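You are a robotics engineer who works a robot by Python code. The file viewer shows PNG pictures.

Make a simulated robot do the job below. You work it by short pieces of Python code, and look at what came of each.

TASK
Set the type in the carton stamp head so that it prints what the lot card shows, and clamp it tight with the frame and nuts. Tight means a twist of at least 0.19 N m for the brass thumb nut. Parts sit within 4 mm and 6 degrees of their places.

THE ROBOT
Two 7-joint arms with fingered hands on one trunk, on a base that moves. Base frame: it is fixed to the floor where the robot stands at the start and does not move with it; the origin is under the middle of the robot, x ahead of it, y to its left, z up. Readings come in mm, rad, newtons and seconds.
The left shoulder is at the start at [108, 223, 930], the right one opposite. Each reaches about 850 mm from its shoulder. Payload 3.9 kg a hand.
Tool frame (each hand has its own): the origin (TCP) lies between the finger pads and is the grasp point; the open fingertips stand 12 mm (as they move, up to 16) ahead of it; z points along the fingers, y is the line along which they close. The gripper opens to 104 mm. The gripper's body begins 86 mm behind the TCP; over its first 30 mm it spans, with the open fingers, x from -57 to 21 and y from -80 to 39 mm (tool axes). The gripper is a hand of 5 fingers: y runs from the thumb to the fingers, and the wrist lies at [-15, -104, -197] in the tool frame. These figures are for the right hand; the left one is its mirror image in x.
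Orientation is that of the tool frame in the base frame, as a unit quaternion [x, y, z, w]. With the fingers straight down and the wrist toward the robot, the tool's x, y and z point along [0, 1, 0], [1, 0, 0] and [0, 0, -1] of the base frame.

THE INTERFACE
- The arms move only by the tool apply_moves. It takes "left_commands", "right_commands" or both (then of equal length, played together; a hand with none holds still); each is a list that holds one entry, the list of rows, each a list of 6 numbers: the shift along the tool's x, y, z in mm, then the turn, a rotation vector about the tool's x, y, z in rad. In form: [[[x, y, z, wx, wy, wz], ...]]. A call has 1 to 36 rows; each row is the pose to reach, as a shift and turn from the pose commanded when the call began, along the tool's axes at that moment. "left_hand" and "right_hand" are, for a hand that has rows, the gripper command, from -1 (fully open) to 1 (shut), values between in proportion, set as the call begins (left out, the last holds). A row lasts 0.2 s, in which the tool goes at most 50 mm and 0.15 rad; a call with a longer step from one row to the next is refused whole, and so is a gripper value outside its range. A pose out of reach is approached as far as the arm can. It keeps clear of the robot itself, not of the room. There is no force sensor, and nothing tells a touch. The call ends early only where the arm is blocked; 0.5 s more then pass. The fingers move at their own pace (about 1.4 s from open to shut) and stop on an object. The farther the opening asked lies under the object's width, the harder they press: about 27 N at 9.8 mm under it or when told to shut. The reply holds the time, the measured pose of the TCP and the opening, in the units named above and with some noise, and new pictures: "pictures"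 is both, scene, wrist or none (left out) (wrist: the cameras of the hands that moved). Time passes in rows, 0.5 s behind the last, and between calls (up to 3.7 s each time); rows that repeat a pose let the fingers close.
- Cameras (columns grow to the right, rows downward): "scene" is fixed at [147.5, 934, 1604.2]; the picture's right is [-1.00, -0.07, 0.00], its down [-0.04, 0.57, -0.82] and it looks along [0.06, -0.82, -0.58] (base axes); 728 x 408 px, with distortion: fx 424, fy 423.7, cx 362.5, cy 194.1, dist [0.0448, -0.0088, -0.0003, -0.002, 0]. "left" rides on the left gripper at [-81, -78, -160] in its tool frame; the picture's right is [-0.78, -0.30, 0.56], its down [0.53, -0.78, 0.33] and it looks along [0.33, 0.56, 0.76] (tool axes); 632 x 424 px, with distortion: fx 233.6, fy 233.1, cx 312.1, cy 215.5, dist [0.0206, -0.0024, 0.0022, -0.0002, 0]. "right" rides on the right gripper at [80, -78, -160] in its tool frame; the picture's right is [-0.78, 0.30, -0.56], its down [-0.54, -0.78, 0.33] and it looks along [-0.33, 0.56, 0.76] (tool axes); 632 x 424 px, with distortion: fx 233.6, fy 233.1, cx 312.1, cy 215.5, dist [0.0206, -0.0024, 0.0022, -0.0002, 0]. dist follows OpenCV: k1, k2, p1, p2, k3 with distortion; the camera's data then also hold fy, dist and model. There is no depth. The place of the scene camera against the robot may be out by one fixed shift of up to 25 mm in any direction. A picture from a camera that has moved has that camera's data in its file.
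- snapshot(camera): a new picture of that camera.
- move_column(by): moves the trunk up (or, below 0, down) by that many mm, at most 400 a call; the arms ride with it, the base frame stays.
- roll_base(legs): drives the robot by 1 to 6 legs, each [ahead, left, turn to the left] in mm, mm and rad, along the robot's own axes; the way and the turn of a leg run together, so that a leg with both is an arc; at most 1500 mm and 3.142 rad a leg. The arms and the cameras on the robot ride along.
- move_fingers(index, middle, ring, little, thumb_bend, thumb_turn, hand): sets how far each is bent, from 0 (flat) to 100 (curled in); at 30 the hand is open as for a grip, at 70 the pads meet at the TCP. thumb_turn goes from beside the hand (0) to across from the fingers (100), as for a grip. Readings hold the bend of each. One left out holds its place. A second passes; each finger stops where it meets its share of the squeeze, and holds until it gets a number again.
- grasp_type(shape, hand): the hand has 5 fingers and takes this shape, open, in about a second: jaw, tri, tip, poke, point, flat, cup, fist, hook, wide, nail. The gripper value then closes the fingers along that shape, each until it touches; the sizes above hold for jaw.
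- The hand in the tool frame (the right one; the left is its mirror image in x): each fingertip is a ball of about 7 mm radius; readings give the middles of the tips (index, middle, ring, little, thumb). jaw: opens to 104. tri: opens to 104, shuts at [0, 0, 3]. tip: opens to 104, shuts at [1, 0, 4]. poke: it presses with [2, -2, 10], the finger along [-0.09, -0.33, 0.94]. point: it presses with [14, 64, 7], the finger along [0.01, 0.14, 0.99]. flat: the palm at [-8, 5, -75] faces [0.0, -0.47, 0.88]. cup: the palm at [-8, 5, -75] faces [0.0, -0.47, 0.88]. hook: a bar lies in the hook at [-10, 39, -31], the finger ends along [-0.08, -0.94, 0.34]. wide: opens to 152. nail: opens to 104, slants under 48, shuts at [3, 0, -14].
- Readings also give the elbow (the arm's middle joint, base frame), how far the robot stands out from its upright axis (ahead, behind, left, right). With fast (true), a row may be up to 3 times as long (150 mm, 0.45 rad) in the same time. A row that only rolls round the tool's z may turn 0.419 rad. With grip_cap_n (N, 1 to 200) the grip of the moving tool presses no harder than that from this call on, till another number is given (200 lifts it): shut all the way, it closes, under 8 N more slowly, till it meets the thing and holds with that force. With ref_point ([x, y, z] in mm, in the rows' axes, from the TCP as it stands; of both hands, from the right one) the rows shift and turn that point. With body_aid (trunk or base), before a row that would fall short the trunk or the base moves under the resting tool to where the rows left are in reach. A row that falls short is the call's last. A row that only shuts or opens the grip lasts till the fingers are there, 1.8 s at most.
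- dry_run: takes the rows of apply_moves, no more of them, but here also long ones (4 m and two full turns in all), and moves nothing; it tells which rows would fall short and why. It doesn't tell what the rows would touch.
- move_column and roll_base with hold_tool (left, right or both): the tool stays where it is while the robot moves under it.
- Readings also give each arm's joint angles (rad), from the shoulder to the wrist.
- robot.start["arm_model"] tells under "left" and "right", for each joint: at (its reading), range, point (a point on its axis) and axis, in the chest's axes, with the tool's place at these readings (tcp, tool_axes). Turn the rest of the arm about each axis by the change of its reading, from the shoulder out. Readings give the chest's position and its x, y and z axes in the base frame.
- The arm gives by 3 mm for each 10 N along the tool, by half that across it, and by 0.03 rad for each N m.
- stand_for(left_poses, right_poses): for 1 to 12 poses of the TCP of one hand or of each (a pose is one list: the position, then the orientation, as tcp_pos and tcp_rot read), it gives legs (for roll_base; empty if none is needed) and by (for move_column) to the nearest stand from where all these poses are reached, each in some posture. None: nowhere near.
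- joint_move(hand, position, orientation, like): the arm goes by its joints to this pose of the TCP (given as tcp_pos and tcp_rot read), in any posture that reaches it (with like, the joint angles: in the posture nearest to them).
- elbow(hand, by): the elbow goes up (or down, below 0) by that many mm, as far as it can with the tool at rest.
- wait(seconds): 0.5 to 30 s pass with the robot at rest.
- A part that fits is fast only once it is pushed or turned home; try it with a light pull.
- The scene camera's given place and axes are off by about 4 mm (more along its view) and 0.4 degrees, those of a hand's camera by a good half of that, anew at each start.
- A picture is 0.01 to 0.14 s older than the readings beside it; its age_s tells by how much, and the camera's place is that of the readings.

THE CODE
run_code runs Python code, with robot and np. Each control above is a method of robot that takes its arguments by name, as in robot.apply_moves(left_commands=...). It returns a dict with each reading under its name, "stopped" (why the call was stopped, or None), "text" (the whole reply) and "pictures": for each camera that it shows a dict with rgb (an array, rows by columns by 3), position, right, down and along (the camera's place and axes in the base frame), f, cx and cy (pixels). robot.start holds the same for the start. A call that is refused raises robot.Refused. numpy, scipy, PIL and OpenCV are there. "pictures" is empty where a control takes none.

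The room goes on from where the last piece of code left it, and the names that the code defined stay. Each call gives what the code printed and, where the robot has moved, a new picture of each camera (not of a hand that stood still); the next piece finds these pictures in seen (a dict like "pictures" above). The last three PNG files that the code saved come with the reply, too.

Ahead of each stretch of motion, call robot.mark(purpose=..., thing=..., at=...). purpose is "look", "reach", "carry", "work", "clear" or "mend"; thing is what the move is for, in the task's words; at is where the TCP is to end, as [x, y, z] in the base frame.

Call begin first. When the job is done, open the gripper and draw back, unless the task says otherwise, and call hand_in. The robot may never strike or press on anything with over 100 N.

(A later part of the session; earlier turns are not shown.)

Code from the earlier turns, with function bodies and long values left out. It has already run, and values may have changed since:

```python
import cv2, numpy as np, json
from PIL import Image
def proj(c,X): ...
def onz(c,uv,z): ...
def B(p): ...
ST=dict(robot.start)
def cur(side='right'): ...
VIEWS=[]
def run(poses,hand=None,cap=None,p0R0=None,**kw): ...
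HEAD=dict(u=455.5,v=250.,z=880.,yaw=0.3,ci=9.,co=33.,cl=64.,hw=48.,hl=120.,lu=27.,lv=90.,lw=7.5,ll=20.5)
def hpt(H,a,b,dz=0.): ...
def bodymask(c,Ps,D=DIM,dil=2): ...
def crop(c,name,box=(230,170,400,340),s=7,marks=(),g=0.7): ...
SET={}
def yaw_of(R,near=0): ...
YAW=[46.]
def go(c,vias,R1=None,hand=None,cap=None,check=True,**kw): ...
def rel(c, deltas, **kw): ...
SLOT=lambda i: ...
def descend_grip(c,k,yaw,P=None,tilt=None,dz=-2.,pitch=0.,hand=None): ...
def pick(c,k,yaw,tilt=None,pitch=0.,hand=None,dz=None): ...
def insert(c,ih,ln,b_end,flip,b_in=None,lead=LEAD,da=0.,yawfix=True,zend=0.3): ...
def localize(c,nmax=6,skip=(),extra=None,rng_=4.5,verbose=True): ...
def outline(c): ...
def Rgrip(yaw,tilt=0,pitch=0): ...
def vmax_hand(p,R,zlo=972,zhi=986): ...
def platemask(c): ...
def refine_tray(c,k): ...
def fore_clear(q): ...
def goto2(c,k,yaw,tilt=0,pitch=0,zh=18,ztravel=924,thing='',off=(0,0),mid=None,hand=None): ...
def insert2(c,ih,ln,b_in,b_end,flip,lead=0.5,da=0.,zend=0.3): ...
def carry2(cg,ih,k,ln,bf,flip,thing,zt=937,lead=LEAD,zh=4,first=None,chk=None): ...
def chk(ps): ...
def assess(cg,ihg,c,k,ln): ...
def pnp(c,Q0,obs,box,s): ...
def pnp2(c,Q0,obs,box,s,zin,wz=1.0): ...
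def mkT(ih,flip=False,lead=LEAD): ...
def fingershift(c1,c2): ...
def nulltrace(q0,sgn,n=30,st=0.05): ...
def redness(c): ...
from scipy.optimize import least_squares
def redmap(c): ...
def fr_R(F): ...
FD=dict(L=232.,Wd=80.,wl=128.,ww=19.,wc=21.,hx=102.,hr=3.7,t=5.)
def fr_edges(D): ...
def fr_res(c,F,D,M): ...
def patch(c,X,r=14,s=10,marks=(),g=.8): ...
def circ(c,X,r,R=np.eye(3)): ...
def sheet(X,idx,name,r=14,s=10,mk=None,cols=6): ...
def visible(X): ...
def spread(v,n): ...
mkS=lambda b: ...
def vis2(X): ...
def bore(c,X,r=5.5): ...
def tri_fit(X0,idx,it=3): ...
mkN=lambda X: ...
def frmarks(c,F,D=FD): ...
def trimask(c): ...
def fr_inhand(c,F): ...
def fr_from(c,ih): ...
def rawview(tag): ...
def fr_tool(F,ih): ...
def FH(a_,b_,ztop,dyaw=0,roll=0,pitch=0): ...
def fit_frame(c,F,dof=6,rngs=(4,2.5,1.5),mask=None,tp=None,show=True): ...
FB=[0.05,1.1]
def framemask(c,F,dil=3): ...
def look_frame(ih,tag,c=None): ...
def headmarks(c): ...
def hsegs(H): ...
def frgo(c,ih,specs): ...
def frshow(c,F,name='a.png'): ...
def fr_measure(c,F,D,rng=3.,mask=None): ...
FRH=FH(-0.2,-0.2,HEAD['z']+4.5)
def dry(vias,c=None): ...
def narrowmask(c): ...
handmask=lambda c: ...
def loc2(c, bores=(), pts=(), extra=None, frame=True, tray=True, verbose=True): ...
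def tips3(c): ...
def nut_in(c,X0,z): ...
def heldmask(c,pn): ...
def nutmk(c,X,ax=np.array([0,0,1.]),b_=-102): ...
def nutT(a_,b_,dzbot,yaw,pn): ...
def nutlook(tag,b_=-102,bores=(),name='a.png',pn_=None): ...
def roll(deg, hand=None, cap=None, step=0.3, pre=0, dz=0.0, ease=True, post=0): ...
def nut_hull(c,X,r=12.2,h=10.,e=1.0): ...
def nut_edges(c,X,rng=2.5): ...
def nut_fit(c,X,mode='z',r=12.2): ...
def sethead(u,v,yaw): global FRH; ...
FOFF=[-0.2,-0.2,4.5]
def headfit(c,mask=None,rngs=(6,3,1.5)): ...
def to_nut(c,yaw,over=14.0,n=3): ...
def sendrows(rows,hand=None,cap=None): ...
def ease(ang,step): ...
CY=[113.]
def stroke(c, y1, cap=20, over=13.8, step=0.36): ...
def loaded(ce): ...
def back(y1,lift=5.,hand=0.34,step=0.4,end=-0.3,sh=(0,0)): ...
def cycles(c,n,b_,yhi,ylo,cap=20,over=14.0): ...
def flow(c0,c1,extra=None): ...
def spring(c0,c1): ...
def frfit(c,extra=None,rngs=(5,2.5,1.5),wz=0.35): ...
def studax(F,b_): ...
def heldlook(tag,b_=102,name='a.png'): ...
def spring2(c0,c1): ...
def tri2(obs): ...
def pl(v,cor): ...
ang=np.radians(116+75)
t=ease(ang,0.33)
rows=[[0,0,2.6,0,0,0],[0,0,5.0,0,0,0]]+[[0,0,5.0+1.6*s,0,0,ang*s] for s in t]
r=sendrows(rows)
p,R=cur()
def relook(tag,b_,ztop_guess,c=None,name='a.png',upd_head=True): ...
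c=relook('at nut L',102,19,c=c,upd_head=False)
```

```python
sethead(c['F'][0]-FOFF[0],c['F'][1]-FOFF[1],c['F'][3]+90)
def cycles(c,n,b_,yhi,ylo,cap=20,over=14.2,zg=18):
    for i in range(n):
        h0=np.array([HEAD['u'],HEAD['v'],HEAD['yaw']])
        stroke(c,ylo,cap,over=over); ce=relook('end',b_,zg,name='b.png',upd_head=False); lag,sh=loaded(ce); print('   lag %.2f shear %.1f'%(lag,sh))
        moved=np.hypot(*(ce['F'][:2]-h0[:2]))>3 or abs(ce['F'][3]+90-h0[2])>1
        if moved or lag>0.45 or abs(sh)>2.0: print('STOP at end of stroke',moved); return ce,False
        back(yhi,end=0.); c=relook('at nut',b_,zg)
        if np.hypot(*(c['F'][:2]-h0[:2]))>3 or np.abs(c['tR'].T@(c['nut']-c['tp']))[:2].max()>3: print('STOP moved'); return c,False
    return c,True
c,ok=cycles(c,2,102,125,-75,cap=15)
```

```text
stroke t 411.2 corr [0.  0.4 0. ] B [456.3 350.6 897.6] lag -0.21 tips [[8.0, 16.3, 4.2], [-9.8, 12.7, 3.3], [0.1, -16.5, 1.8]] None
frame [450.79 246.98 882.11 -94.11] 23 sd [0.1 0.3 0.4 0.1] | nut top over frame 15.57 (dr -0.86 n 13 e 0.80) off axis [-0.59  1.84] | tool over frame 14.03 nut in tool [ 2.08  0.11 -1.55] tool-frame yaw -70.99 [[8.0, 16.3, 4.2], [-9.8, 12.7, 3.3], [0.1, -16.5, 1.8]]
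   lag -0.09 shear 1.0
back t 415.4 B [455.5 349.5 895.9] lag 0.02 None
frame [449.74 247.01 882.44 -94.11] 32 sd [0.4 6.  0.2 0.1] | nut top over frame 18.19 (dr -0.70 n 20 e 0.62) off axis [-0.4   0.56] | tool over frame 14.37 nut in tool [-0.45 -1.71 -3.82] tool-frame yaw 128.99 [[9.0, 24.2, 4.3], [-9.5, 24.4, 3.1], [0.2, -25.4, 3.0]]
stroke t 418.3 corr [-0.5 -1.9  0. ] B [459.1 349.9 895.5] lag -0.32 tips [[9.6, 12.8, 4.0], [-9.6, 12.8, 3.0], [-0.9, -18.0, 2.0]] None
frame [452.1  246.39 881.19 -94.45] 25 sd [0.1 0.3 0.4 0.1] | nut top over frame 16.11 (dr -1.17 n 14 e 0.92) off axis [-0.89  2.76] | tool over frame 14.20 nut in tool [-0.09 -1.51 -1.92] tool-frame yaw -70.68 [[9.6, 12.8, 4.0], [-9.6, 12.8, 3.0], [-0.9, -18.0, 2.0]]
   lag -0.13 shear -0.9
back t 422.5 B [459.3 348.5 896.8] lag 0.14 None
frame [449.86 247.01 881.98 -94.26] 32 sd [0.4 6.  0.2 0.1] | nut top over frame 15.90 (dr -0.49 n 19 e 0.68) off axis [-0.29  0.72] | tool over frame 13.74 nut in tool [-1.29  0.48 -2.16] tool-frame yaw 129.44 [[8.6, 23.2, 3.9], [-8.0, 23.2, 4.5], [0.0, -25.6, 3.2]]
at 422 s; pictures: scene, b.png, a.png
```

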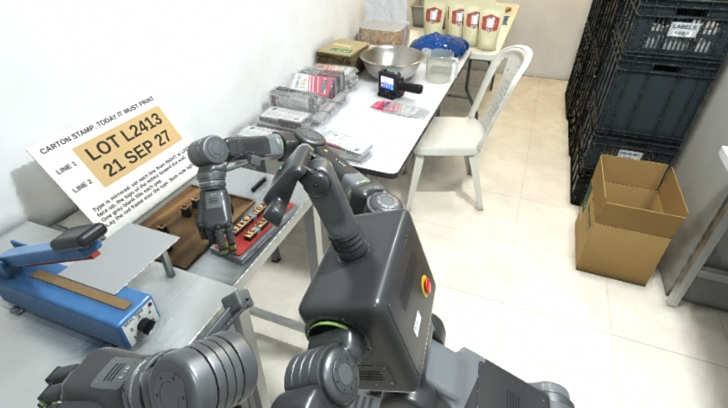

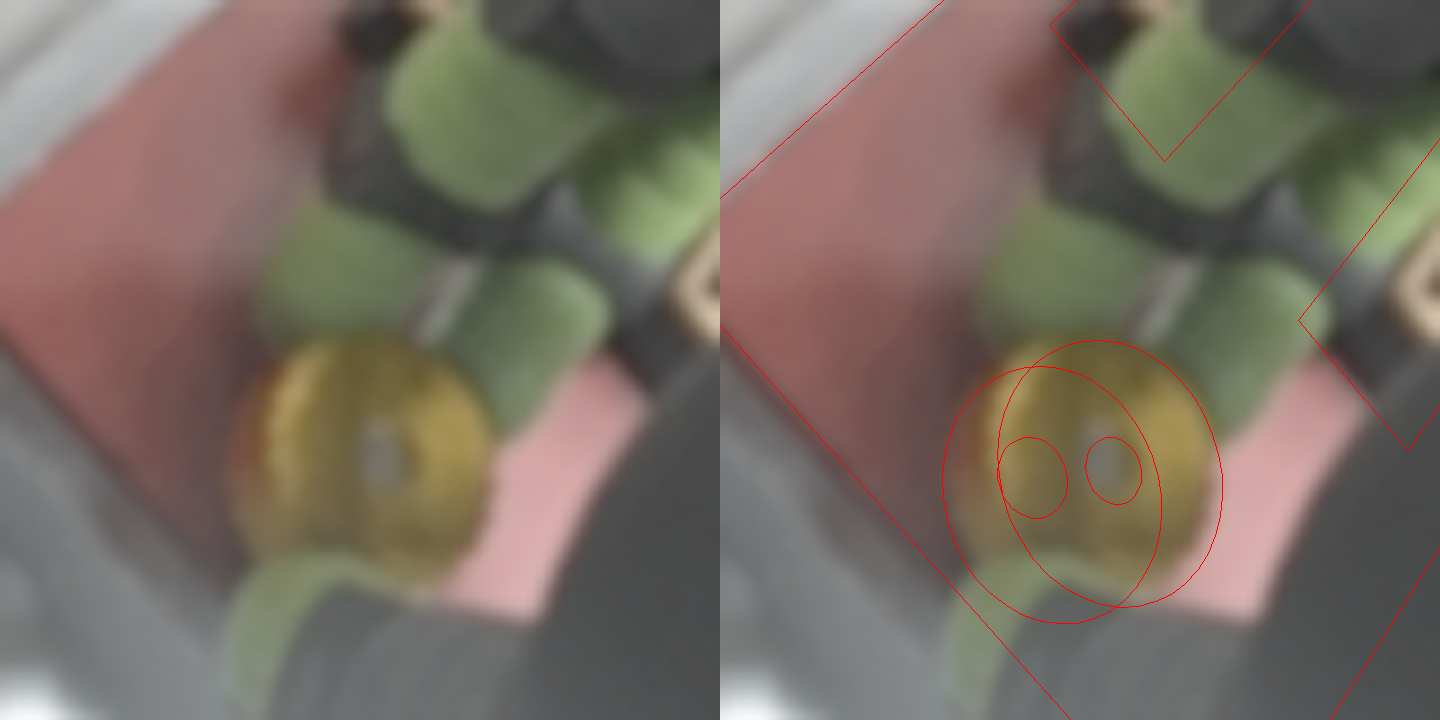

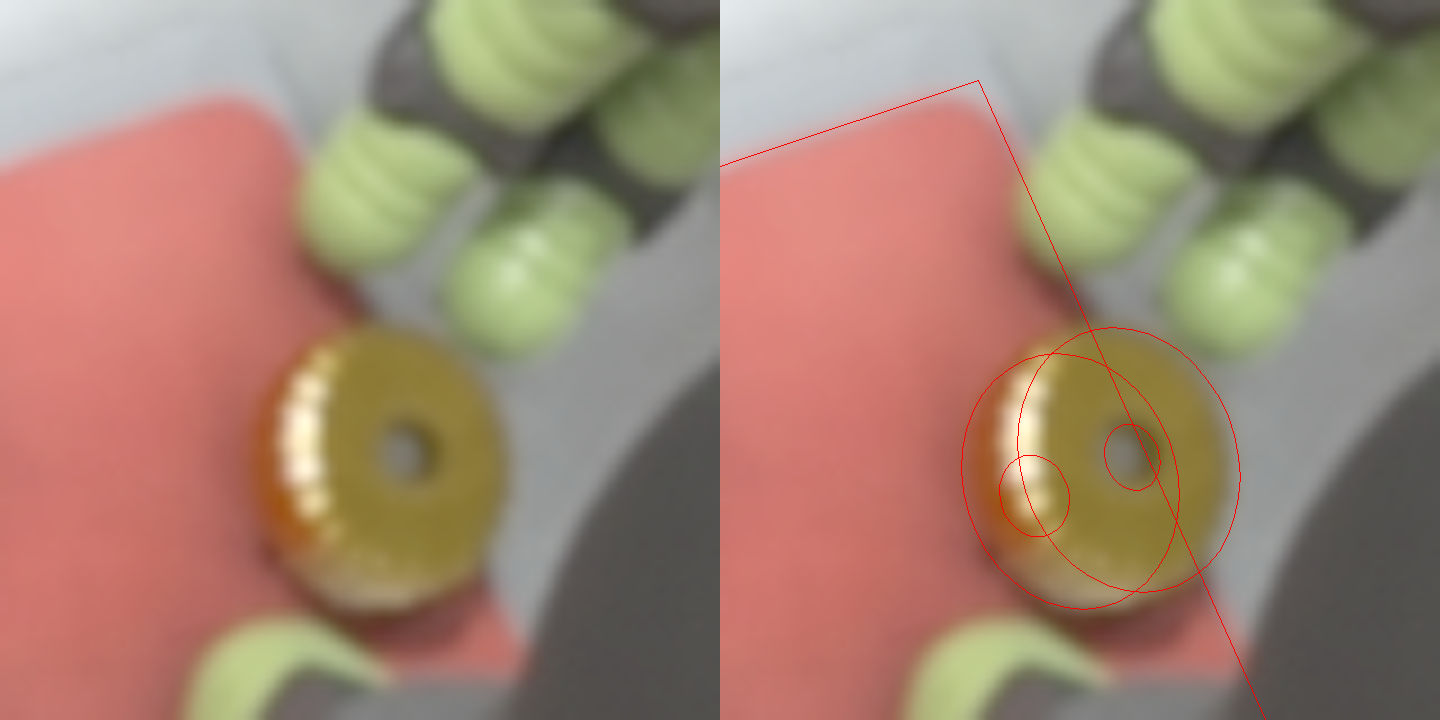

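```python
def fr_edges(D):
    E=[]
    for s in (1,-1):
        for x in np.arange(-104,105,8.): E.append(('side',(x,s*D['Wd']/2),(0,s)))
        for y in np.arange(-32,33,2.): E.append(('end',(s*D['L']/2,y),(s,0)))
    return E
def colmask(c):
    a_=c['rgb'].astype(float); Yl=a_[...,1]-a_[...,2]; G=(Yl>11)&(a_[...,1]>a_[...,0]*0.6)
    m=np.zeros((424,632),bool); m[200:310,270:350]=True
    return cv2.dilate((G&m).astype(np.uint8),np.ones((3,3),np.uint8))>0
def relook(tag,b_,ztop_guess,c=None,name='a.png',upd_head=True):
    if c is None: c=rawview(tag)
    nm=narrowmask(c).copy(); nm[200:262,270:316]=False; nm[255:277,300:324]=False
    mask=nm|colmask(c)|bodymask(c,list(SET.values()),dil=1)|platemask(c)
    F=FRH.copy(); D=dict(FD); D['t']=FB[1]
    for rg in (4,2,1.2,1.0):
        M=fr_measure(c,F,FD,rg,mask)
        s=least_squares(lambda x:np.r_[fr_res(c,np.r_[x,0,0],D,M)+FB[0],(x[2]-FRH[2])*0.2,(x[:2]-FRH[:2])*0.05],F[:4],loss='soft_l1',f_scale=.3)
        F=np.r_[s.x,0,0]
    sd=np.sqrt(np.diag(np.linalg.pinv(s.jac.T@s.jac)))*0.3
    ax=studax(F,b_)
    X,dr,n,e=nut_fit(c,ax+[0,0,ztop_guess-FOFF[2]])
    X2,dr2,n2,e2=nut_fit(c,X,'xy')
    c['F']=F; c['nut']=X2; c['ax']=ax; c['ty']=yaw_of(c['tR'],YAW[0]); c['M']=M; c['sd']=sd
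    print('frame',F[:4].round(2),len(M),'sd',sd.round(1),'| nut top over frame %.2f'%(X[2]-F[2]),'(dr %.2f n %d e %.2f)'%(dr,n,e),'off axis',B(X2-X)[:2].round(2),'| tool over frame %.2f'%(c['tp'][2]-F[2]),'nut in tool',(c['tR'].T@(X2-c['tp'])).round(2),c['tips'][[0,1,4]].tolist())
    if name: Image.fromarray(np.hstack([crop(c,None,box=(265,205,345,285),s=9,g=.6,marks=m_) for m_ in ([],[circ(c,X2,12),circ(c,X2,3),circ(c,X2-[0,0,10],12)]+frmarks(c,F)+[m[2] for m in M])])).save(name)
    if upd_head and np.hypot(*(F[:2]-FRH[:2]))<8: sethead(F[0]-FOFF[0],F[1]-FOFF[1],F[3]+90)
    return c
AL=[v for v in VIEWS if v['tag'].startswith('at nut')][-3:]
for v in AL: relook('',102,19,c=v,upd_head=False)
Image.fromarray(np.hstack([crop(v,None,box=(285,235,330,280),s=11,g=.6) for v in AL])).save('b.png')
```

```text
frame [449.21 247.18 882.12 -93.62] 35 sd [0.  0.2 0.2 0.1] | nut top over frame 15.91 (dr -0.64 n 23 e 0.52) off axis [-0.43  0.42] | tool over frame 14.16 nut in tool [ 0.09  0.65 -1.75] [[7.8, 23.8, 4.2], [-9.2, 24.5, 3.7], [-0.5, -25.5, 3.3]]
frame [449.85 248.55 882.35 -94.1 ] 35 sd [0.1 0.5 0.2 0. ] | nut top over frame 16.63 (dr -0.65 n 25 e 0.50) off axis [-0.3   0.22] | tool over frame 14.46 nut in tool [-1.3  -0.85 -2.17] [[9.0, 24.2, 4.3], [-9.5, 24.4, 3.1], [0.2, -25.4, 3.0]]
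frame [449.93 248.09 881.88 -94.26] 33 sd [0.  0.4 0.2 0.1] | nut top over frame 15.21 (dr -0.54 n 25 e 0.60) off axis [-0.28  0.19] | tool over frame 13.84 nut in tool [-1.68  0.88 -1.37] [[8.6, 23.2, 3.9], [-8.0, 23.2, 4.5], [0.0, -25.6, 3.2]]
at 422 s; pictures: a.png, b.png
```

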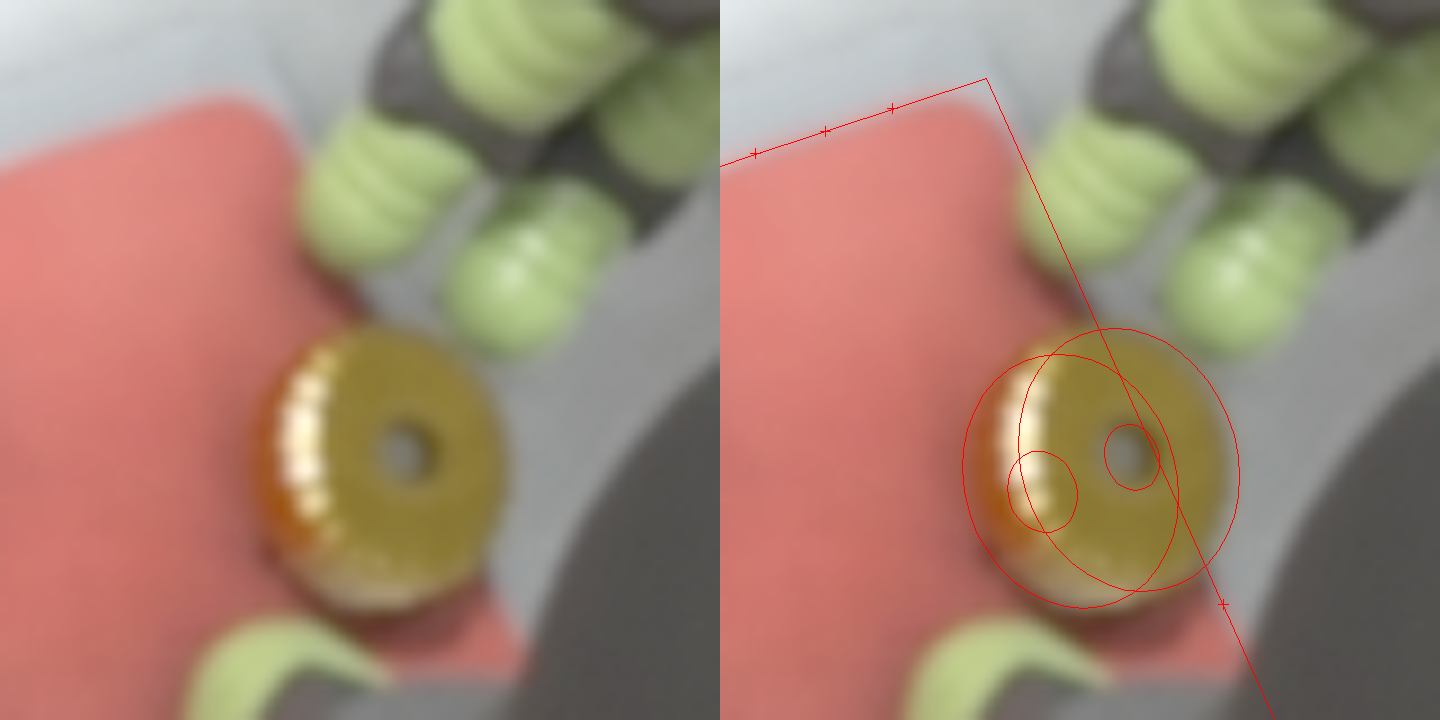

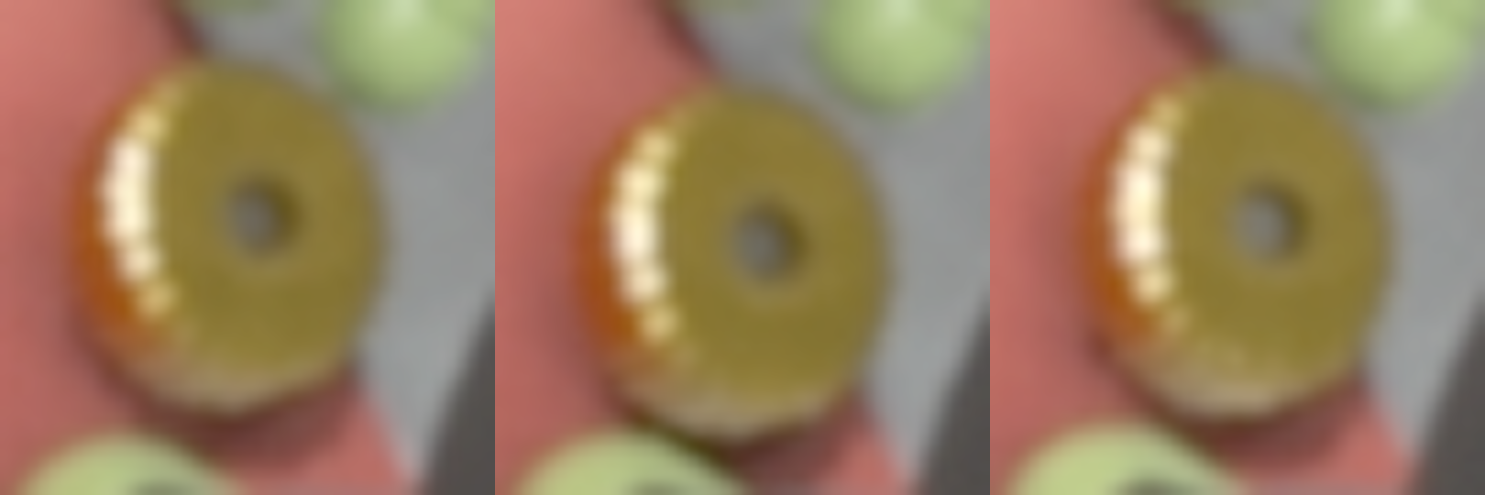

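```python
def recentre(c,h):
    z=c['F'][2]+h; X=np.array(onz(c,proj(c,c['nut']),z)).ravel(); c['nut']=X; print('   nut in tool at h=%.1f'%h,(c['tR'].T@(X-c['tp'])).round(2))
HM=[14.2]
def cycles(c,n,b_,yhi,ylo,cap=20,over=14.2):
    for i in range(n):
        h0=np.array([HEAD['u'],HEAD['v'],HEAD['yaw']]); recentre(c,HM[0])
        stroke(c,ylo,cap,over=over); HM[0]-=0.55; ce=relook('end',b_,HM[0]+4.8,name='b.png',upd_head=False); lag,sh=loaded(ce); print('   lag %.2f shear %.1f'%(lag,sh))
        moved=np.hypot(*(ce['F'][:2]-h0[:2]))>3.5 or abs(ce['F'][3]+90-h0[2])>1
        if moved or lag>0.3 or abs(sh)>2.0: print('STOP at end of stroke',moved); return ce,False
        back(yhi,end=0.); c=relook('at nut',b_,HM[0]+4.8)
        if np.hypot(*(c['F'][:2]-h0[:2]))>3 or np.abs(c['tR'].T@(c['nut']-c['tp']))[:2].max()>3: print('STOP moved'); return c,False
    return c,True
c=AL[-1]; sethead(c['F'][0]-FOFF[0],c['F'][1]-FOFF[1],c['F'][3]+90)
c,ok=cycles(c,3,102,125,-75,cap=15)
```

```text
nut in tool at h=14.2 [-2.2   1.39 -0.37]
stroke t 425.4 corr [-2.2  1.2 -0.4] B [459.8 350.8 896.9] lag -0.21 tips [[9.2, 12.4, 4.2], [-8.0, 14.3, 3.1], [-1.1, -18.1, 2.1]] None
frame [451.59 247.07 880.99 -94.76] 36 sd [0.1 0.2 0.2 0.1] | nut top over frame 13.66 (dr -0.16 n 13 e 0.93) off axis [-1.22  0.86] | tool over frame 14.91 nut in tool [-1.39  0.07  1.24] [[9.2, 12.4, 4.2], [-8.0, 14.3, 3.1], [-1.1, -18.1, 2.1]]
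   lag -0.12 shear -1.7
back t 429.6 B [459.2 350.9 897.5] lag 0.13 None
frame [451.27 248.39 882.58 -94.63] 36 sd [0.  0.3 0.2 0.1] | nut top over frame 15.23 (dr -0.52 n 24 e 0.56) off axis [-0.38  0.34] | tool over frame 15.17 nut in tool [-0.48 -0.96 -0.06] [[10.0, 25.2, 4.6], [-7.9, 25.6, 3.4], [-0.5, -25.3, 3.1]]
   nut in tool at h=13.6 [-1.27 -0.18  1.51]
stroke t 432.7 corr [-1.3 -0.4  1. ] B [461.7 351.6 897.5] lag -0.32 tips [[8.3, 13.2, 4.6], [-9.2, 13.7, 3.8], [-0.7, -16.9, 1.4]] None
frame [452.94 247.3  880.81 -94.61] 37 sd [0.1 0.2 0.2 0.1] | nut top over frame 15.55 (dr -1.13 n 16 e 0.70) off axis [-0.5   1.93] | tool over frame 14.72 nut in tool [-0.65 -0.28 -0.83] [[8.3, 13.2, 4.6], [-9.2, 13.7, 3.8], [-0.7, -16.9, 1.4]]
   lag -0.20 shear -0.3
back t 437.1 B [460.7 351.5 896.9] lag -0.09 None
frame [452.83 247.55 881.28 -94.48] 34 sd [0.  0.2 0.2 0.1] | nut top over frame 15.15 (dr -0.65 n 23 e 0.44) off axis [-0.25  0.38] | tool over frame 14.35 nut in tool [ 0.94 -0.64 -0.8 ] [[10.0, 24.6, 3.4], [-9.5, 24.1, 3.5], [-0.7, -24.7, 3.1]]
   nut in tool at h=13.1 [-0.07  0.38  1.25]
stroke t 441.0 corr [0. 0. 0.] B [460.1 351.3 897.2] lag -0.32 tips [[8.6, 15.3, 3.5], [-10.4, 14.0, 4.1], [-0.1, -16.4, 2.6]] None
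frame [452.41 248.15 881.42 -95.2 ] 38 sd [0.1 0.2 0.2 0.1] | nut top over frame 16.52 (dr -1.19 n 13 e 0.54) off axis [-0.43  1.57] | tool over frame 14.22 nut in tool [ 1.16 -0.87 -2.3 ] [[8.6, 15.3, 3.5], [-10.4, 14.0, 4.1], [-0.1, -16.4, 2.6]]
   lag -0.27 shear 0.8
back t 445.2 B [460.4 349.9 897.3] lag 0.14 None
frame [452.72 250.33 882.46 -95.14] 33 sd [0.  0.2 0.2 0.1] | nut top over frame 12.02 (dr -0.48 n 26 e 0.58) off axis [-0.35  0.45] | tool over frame 14.84 nut in tool [-0.82  1.02  2.82] [[9.9, 24.0, 3.2], [-8.0, 25.3, 4.5], [0.2, -25.4, 3.2]]
at 445 s; pictures: scene, right, b.png, a.png
```

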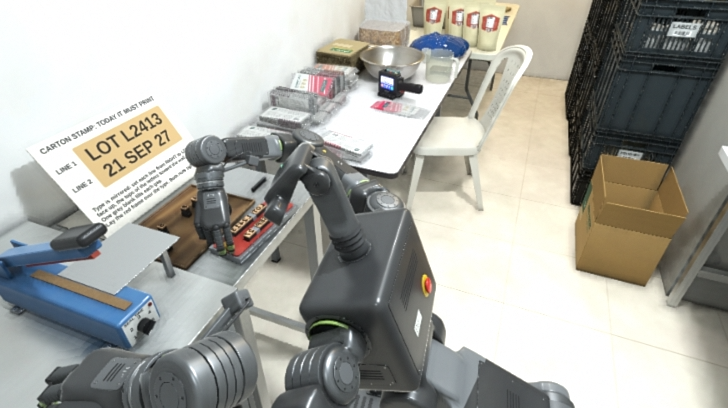

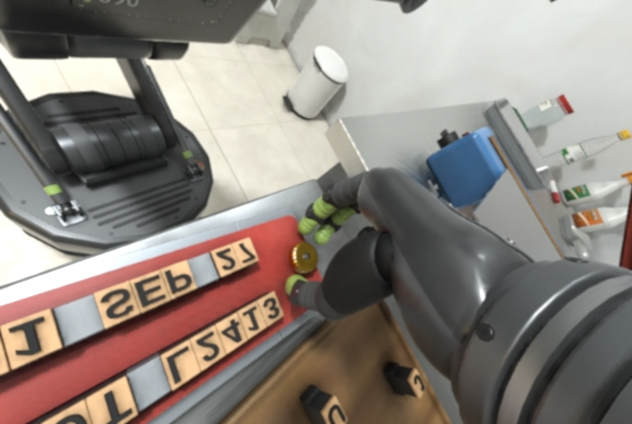

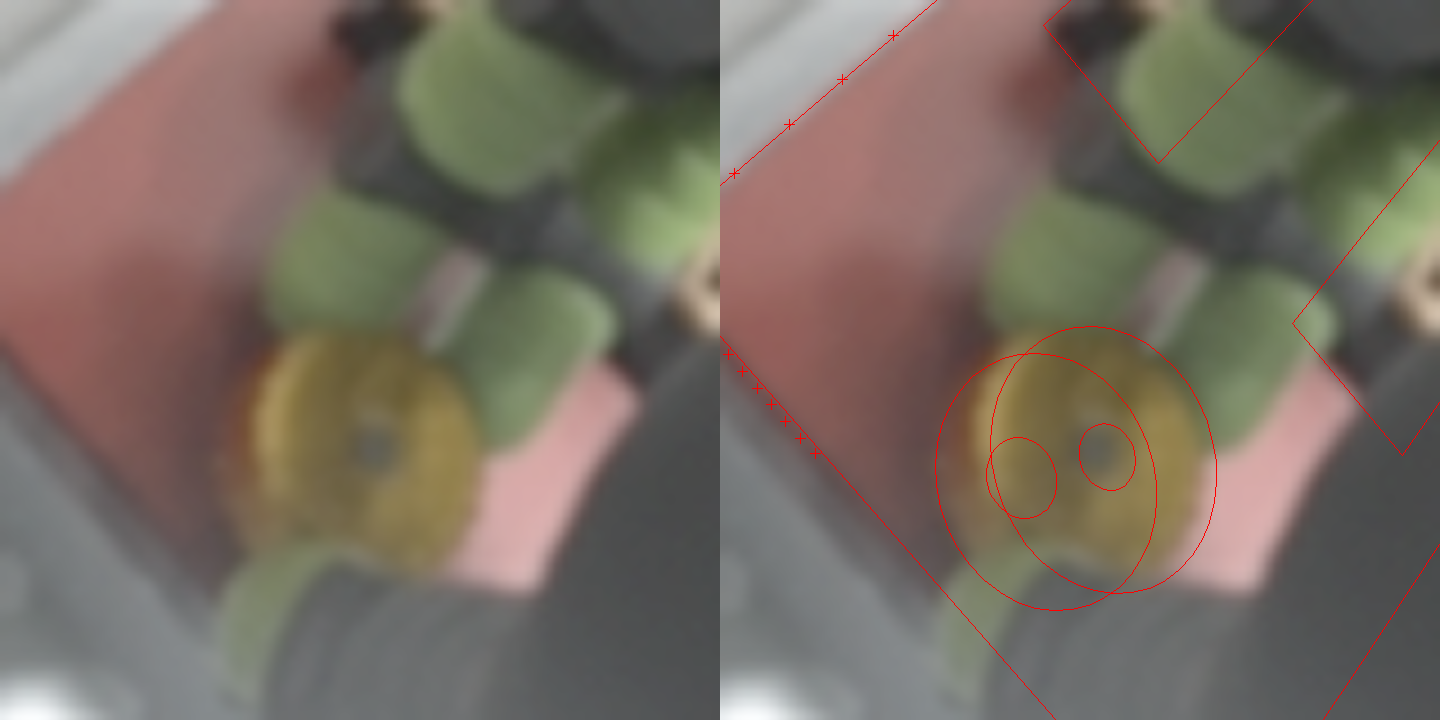

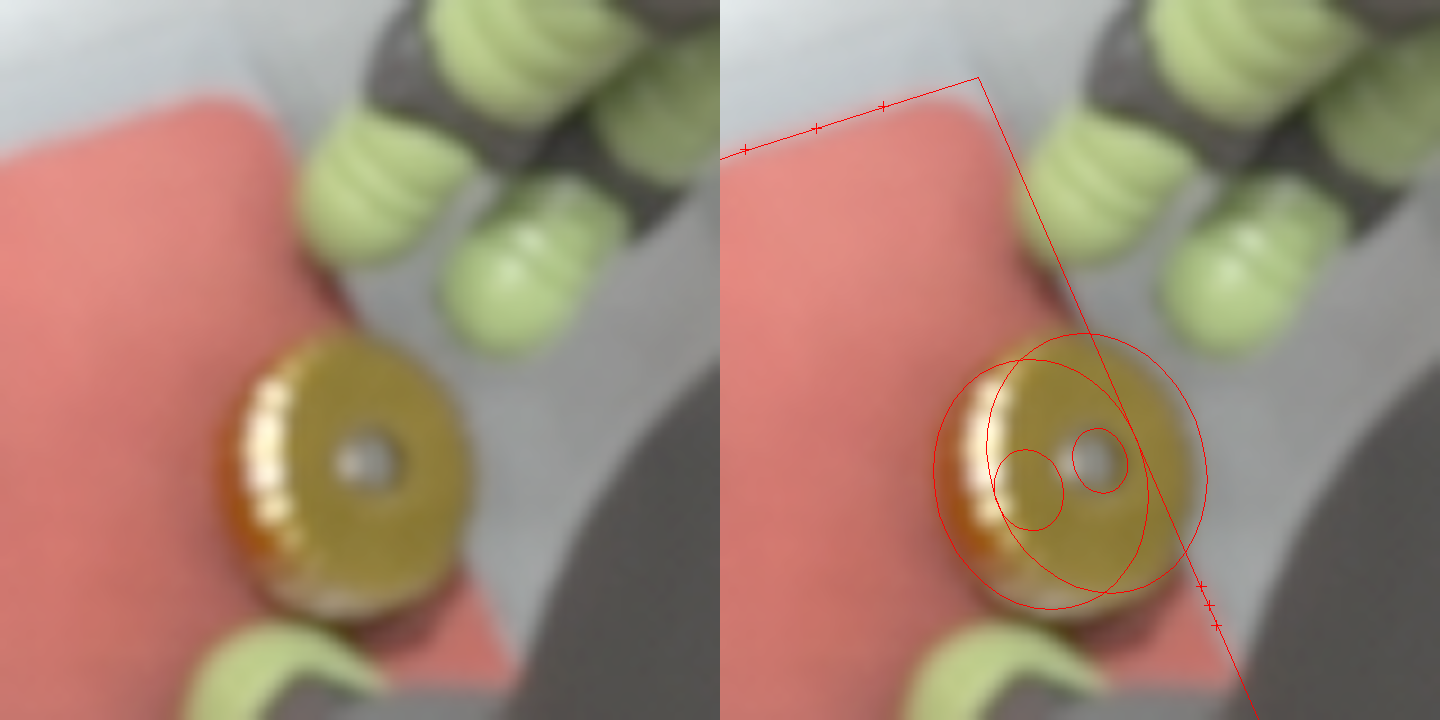

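```python
recentre(c,12.5); cPrev=c
stroke(c,-75,200,over=13.8,step=0.3); ce=relook('end',102,17,name='b.png',upd_head=False); lag,sh=loaded(ce); print('   lag %.2f shear %.1f'%(lag,sh), ST['right_finger_gap'])
```

```text
nut in tool at h=12.5 [-0.58  0.77  2.34]
stroke t 448.7 corr [-0.6  0.6  1. ] B [461.6 350.7 895.7] lag -0.44 tips [[4.9, -2.0, 1.8], [-10.0, 2.2, 1.0], [-1.0, 0.8, -1.7]] None
frame [430.71 249.72 882.53 -83.61] 20 sd [2.3 2.6 1.4 1.4] | nut top over frame 12.20 (dr 0.00 n 0 e 0.00) off axis [0. 0.] | tool over frame 13.10 nut in tool [-40.24 -11.54   0.65] [[4.9, -2.0, 1.8], [-10.0, 2.2, 1.0], [-1.0, 0.8, -1.7]]
   lag -0.40 shear 1.5 1.9
at 449 s; pictures: scene, right, b.png
```

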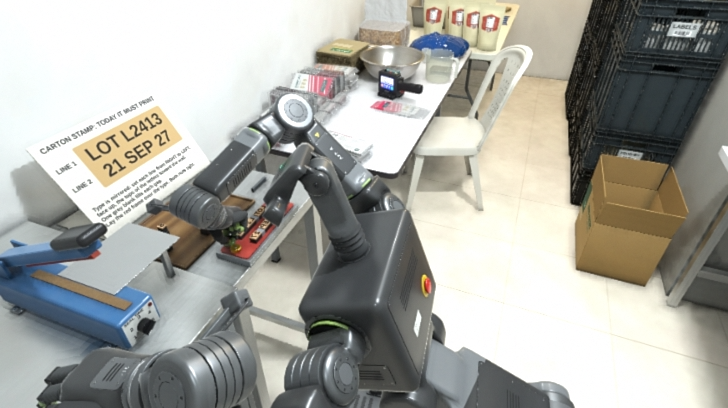

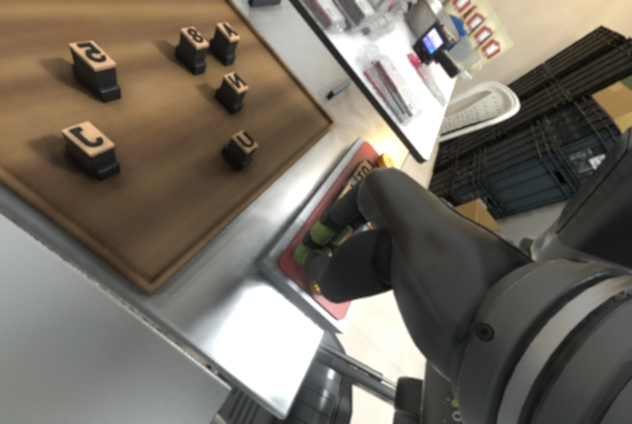

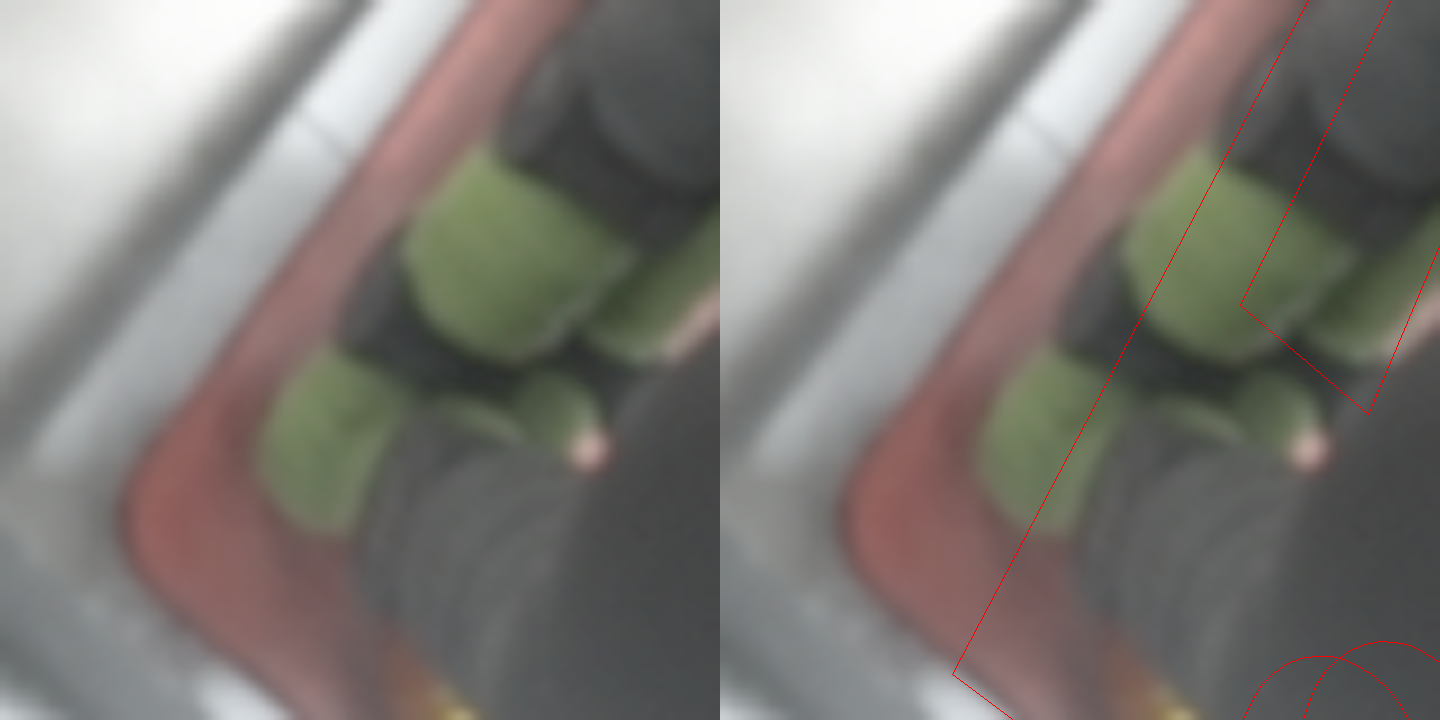

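```python
c=ce
best=None
for u0,v0,y0 in [(438,250,0),(440,252,2),(436,255,0),(442,248,3)]:
    sethead(u0,v0,y0)
    mask=narrowmask(c)|colmask(c)|bodymask(c,list(SET.values()),dil=1)|platemask(c); F=FRH.copy(); D=dict(FD); D['t']=FB[1]
    for rg in (9,5,2.5,1.5):
        M=fr_measure(c,F,FD,rg,mask)
        s=least_squares(lambda x:np.r_[fr_res(c,np.r_[x,0,0],D,M)+FB[0],(x[2]-881.3)*1.,(x[:2]-FRH[:2])*0.02],F[:4],loss='soft_l1',f_scale=.3); F=np.r_[s.x,0,0]
    print(F.round(1),len(M),np.sqrt(np.mean(s.fun**2)).round(2))
    if best is None or len(M)>best[0]: best=(len(M),F)
F=best[1]; sethead(F[0]+.2,F[1]+.2,F[3]+90); ax=studax(F,102); print('stud',B(ax),'in tool',c['tR'].T@(ax-c['tp']))
Image.fromarray(crop(c,None,box=(230,120,430,360),s=4,g=.7,marks=frmarks(c,F)+[circ(c,ax+[0,0,12],12)])).save('a.png')
s_=robot.snapshot(camera='scene'); cs=s_['pictures']['scene']; Image.fromarray(crop(cs,None,box=(180,170,320,290),s=7,g=.8)).save('b.png')
```

```text
[433.7 248.3 881.3 -85.3   0.    0. ] 23 0.42
[433.5 248.2 881.3 -85.1   0.    0. ] 23 0.42
[438.9 251.1 882.  -88.5   0.    0. ] 30 0.45
[429.2 247.  881.3 -82.8   0.    0. ] 21 0.35
stud [436.332 353.292 882.011] in tool [-23.521  -9.356  13.444]
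at 449 s; pictures: a.png, b.png
```

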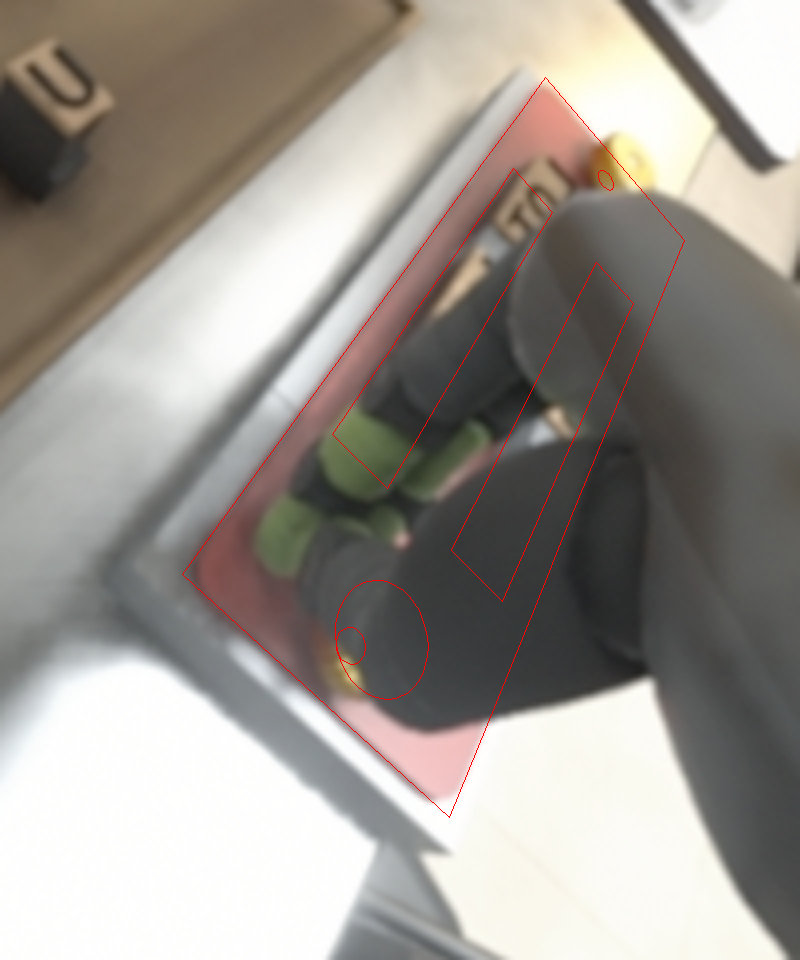

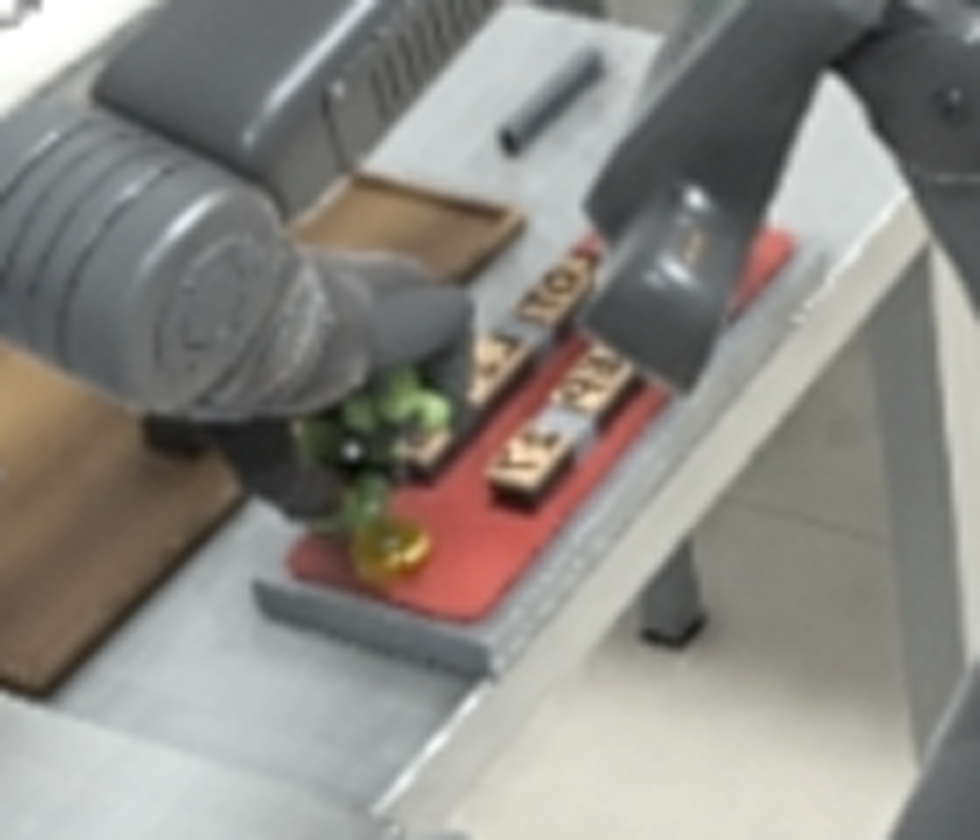

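```python
sethead(439.3,254,1.0); ax=hpt(HEAD,0,102,4.8); g=B(ax); print(g)
robot.mark(purpose='mend',thing='brass thumb nut',at=[float(x) for x in ax+[0,0,14]])
r=rel(c,[(0,0,7),(0,0,18)])
p0=B(cur()[0])
r=go(None,[(g[0],g[1],911,20)],hand=0.31,wmax=8.4,v0=22,v1=16); CY[0]=20
c=rawview('hover nut L')
```

```text
[437.52  355.984 882.383]
t 449.7 B [460.7 352.7 912.9] err [-0.7  2.4 -0.7] rot err deg [0.35 0.04 0.19] gap 0.0 tips [8.1, -0.7, 3.3] [1.1, 5.3, -1.0] q [2.73, 0.134, -1.899, 1.689, 2.115, -1.953, 2.738] stopped None
t 452.9 B [438.4 355.6 911.5] err [ 0.9 -0.4  0.5] rot err deg [-0.16  0.2   0.27] gap 35.2 tips [8.9, 24.9, 3.6] [-0.2, -26.1, 2.6] q [2.588, 0.627, -1.569, 2.224, 1.602, -1.431, 1.412] stopped None
14 rows
at 453 s; pictures: scene, right
```

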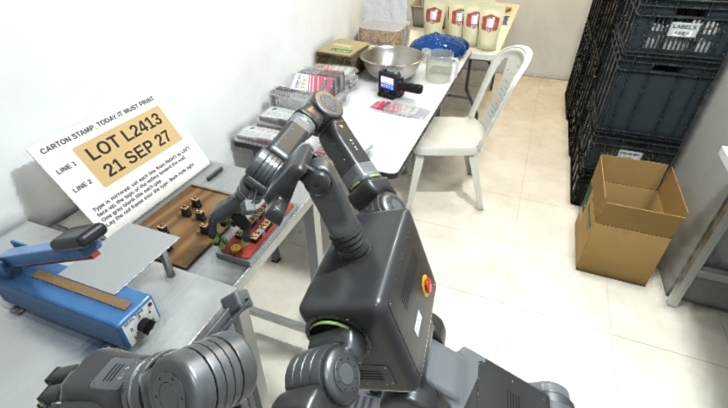

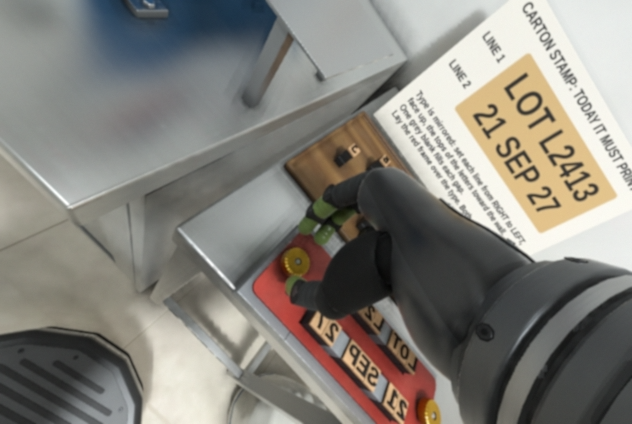

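```python
F,M=frfit(c,colmask(c),rngs=(7,4,2,1.5)); sethead(F[0]+.2,F[1]+.2,F[3]+90)
c=relook('',102,16.8,c=c)
Image.fromarray(crop(c,None,box=(130,130,430,424),s=3,g=.7,marks=frmarks(c,c['F']))).save('b.png')
```

```text
frame [439.04 251.62 881.52 -88.67] 34 sd [0.15 0.08 0.16 0.08] rms 0.14
frame [439.1  251.57 881.46 -88.67] 38 sd [0.1 0.1 0.2 0.1] | nut top over frame 15.26 (dr -0.69 n 30 e 0.46) off axis [0.44 0.35] | tool over frame 29.47 nut in tool [-0.79 -0.69 14.21] [[8.9, 24.9, 3.6], [-8.6, 24.5, 3.5], [-0.2, -26.1, 2.6]]
at 453 s; pictures: a.png, b.png
```

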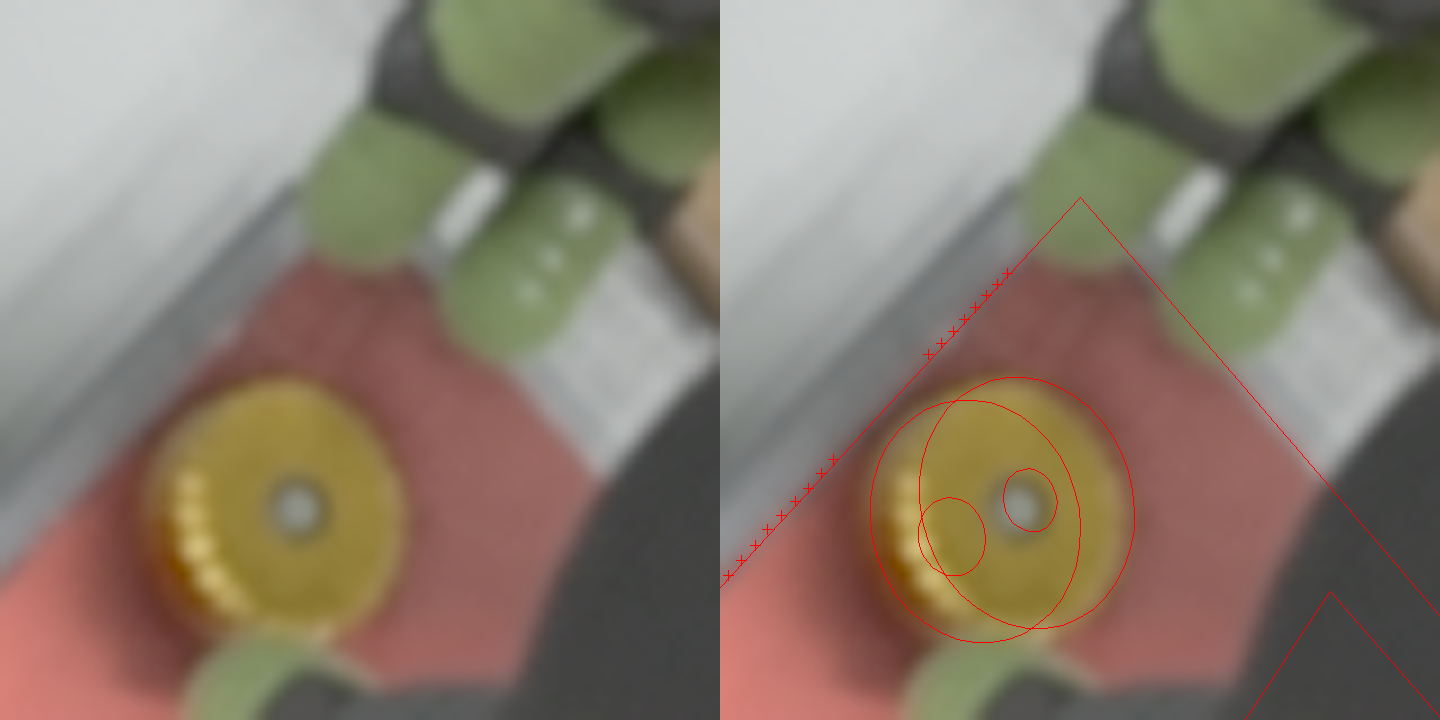

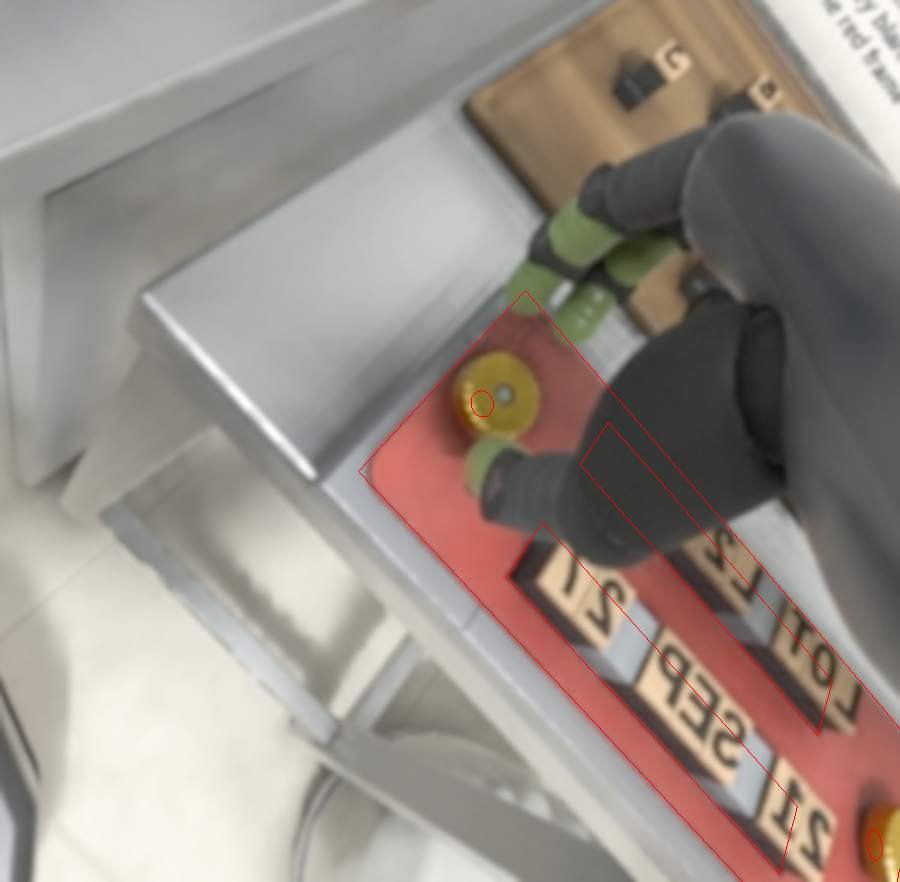

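```python
uvt=np.array([265+298.5/9-.5,205+508.5/9-.5]); Xt=np.array(onz(c,uvt,c['F'][2]+12.5)).ravel(); print('tip',B(Xt).round(2),'axis',B(c['ax']).round(2))
c['nut']=(Xt+c['ax']+[0,0,12.5])/2
r=run(to_nut(c,20,over=14.3,n=3),p0R0=(c['tp'],c['tR']))
c=relook('at nut L',102,16.8)
print('axis in tool',(c['tR'].T@(c['ax']-c['tp'])).round(2))
```

```text
tip [437.39 353.69 893.96] axis [436.93 353.75 881.46]
t 454.1 B [437.6 354.6 897.7] err [0.8 1.  1.9] rot err deg [-0.05  0.15  0.11] gap 35.2 tips [8.9, 24.9, 3.6] [-0.2, -26.1, 2.6] q [2.564, 0.632, -1.587, 2.258, 1.566, -1.419, 1.443] stopped None
frame [440.68 252.48 882.4  -87.99] 18 sd [0.9 0.3 1.5 0.4] | nut top over frame 14.88 (dr -0.49 n 29 e 0.35) off axis [ 0.27 -0.09] | tool over frame 13.30 nut in tool [ 0.57  0.03 -1.58] [[8.9, 24.9, 3.6], [-8.6, 24.5, 3.5], [-0.2, -26.1, 2.6]]
axis in tool [ 0.75 -0.15 13.3 ]
at 454 s; pictures: scene, right, a.png
```

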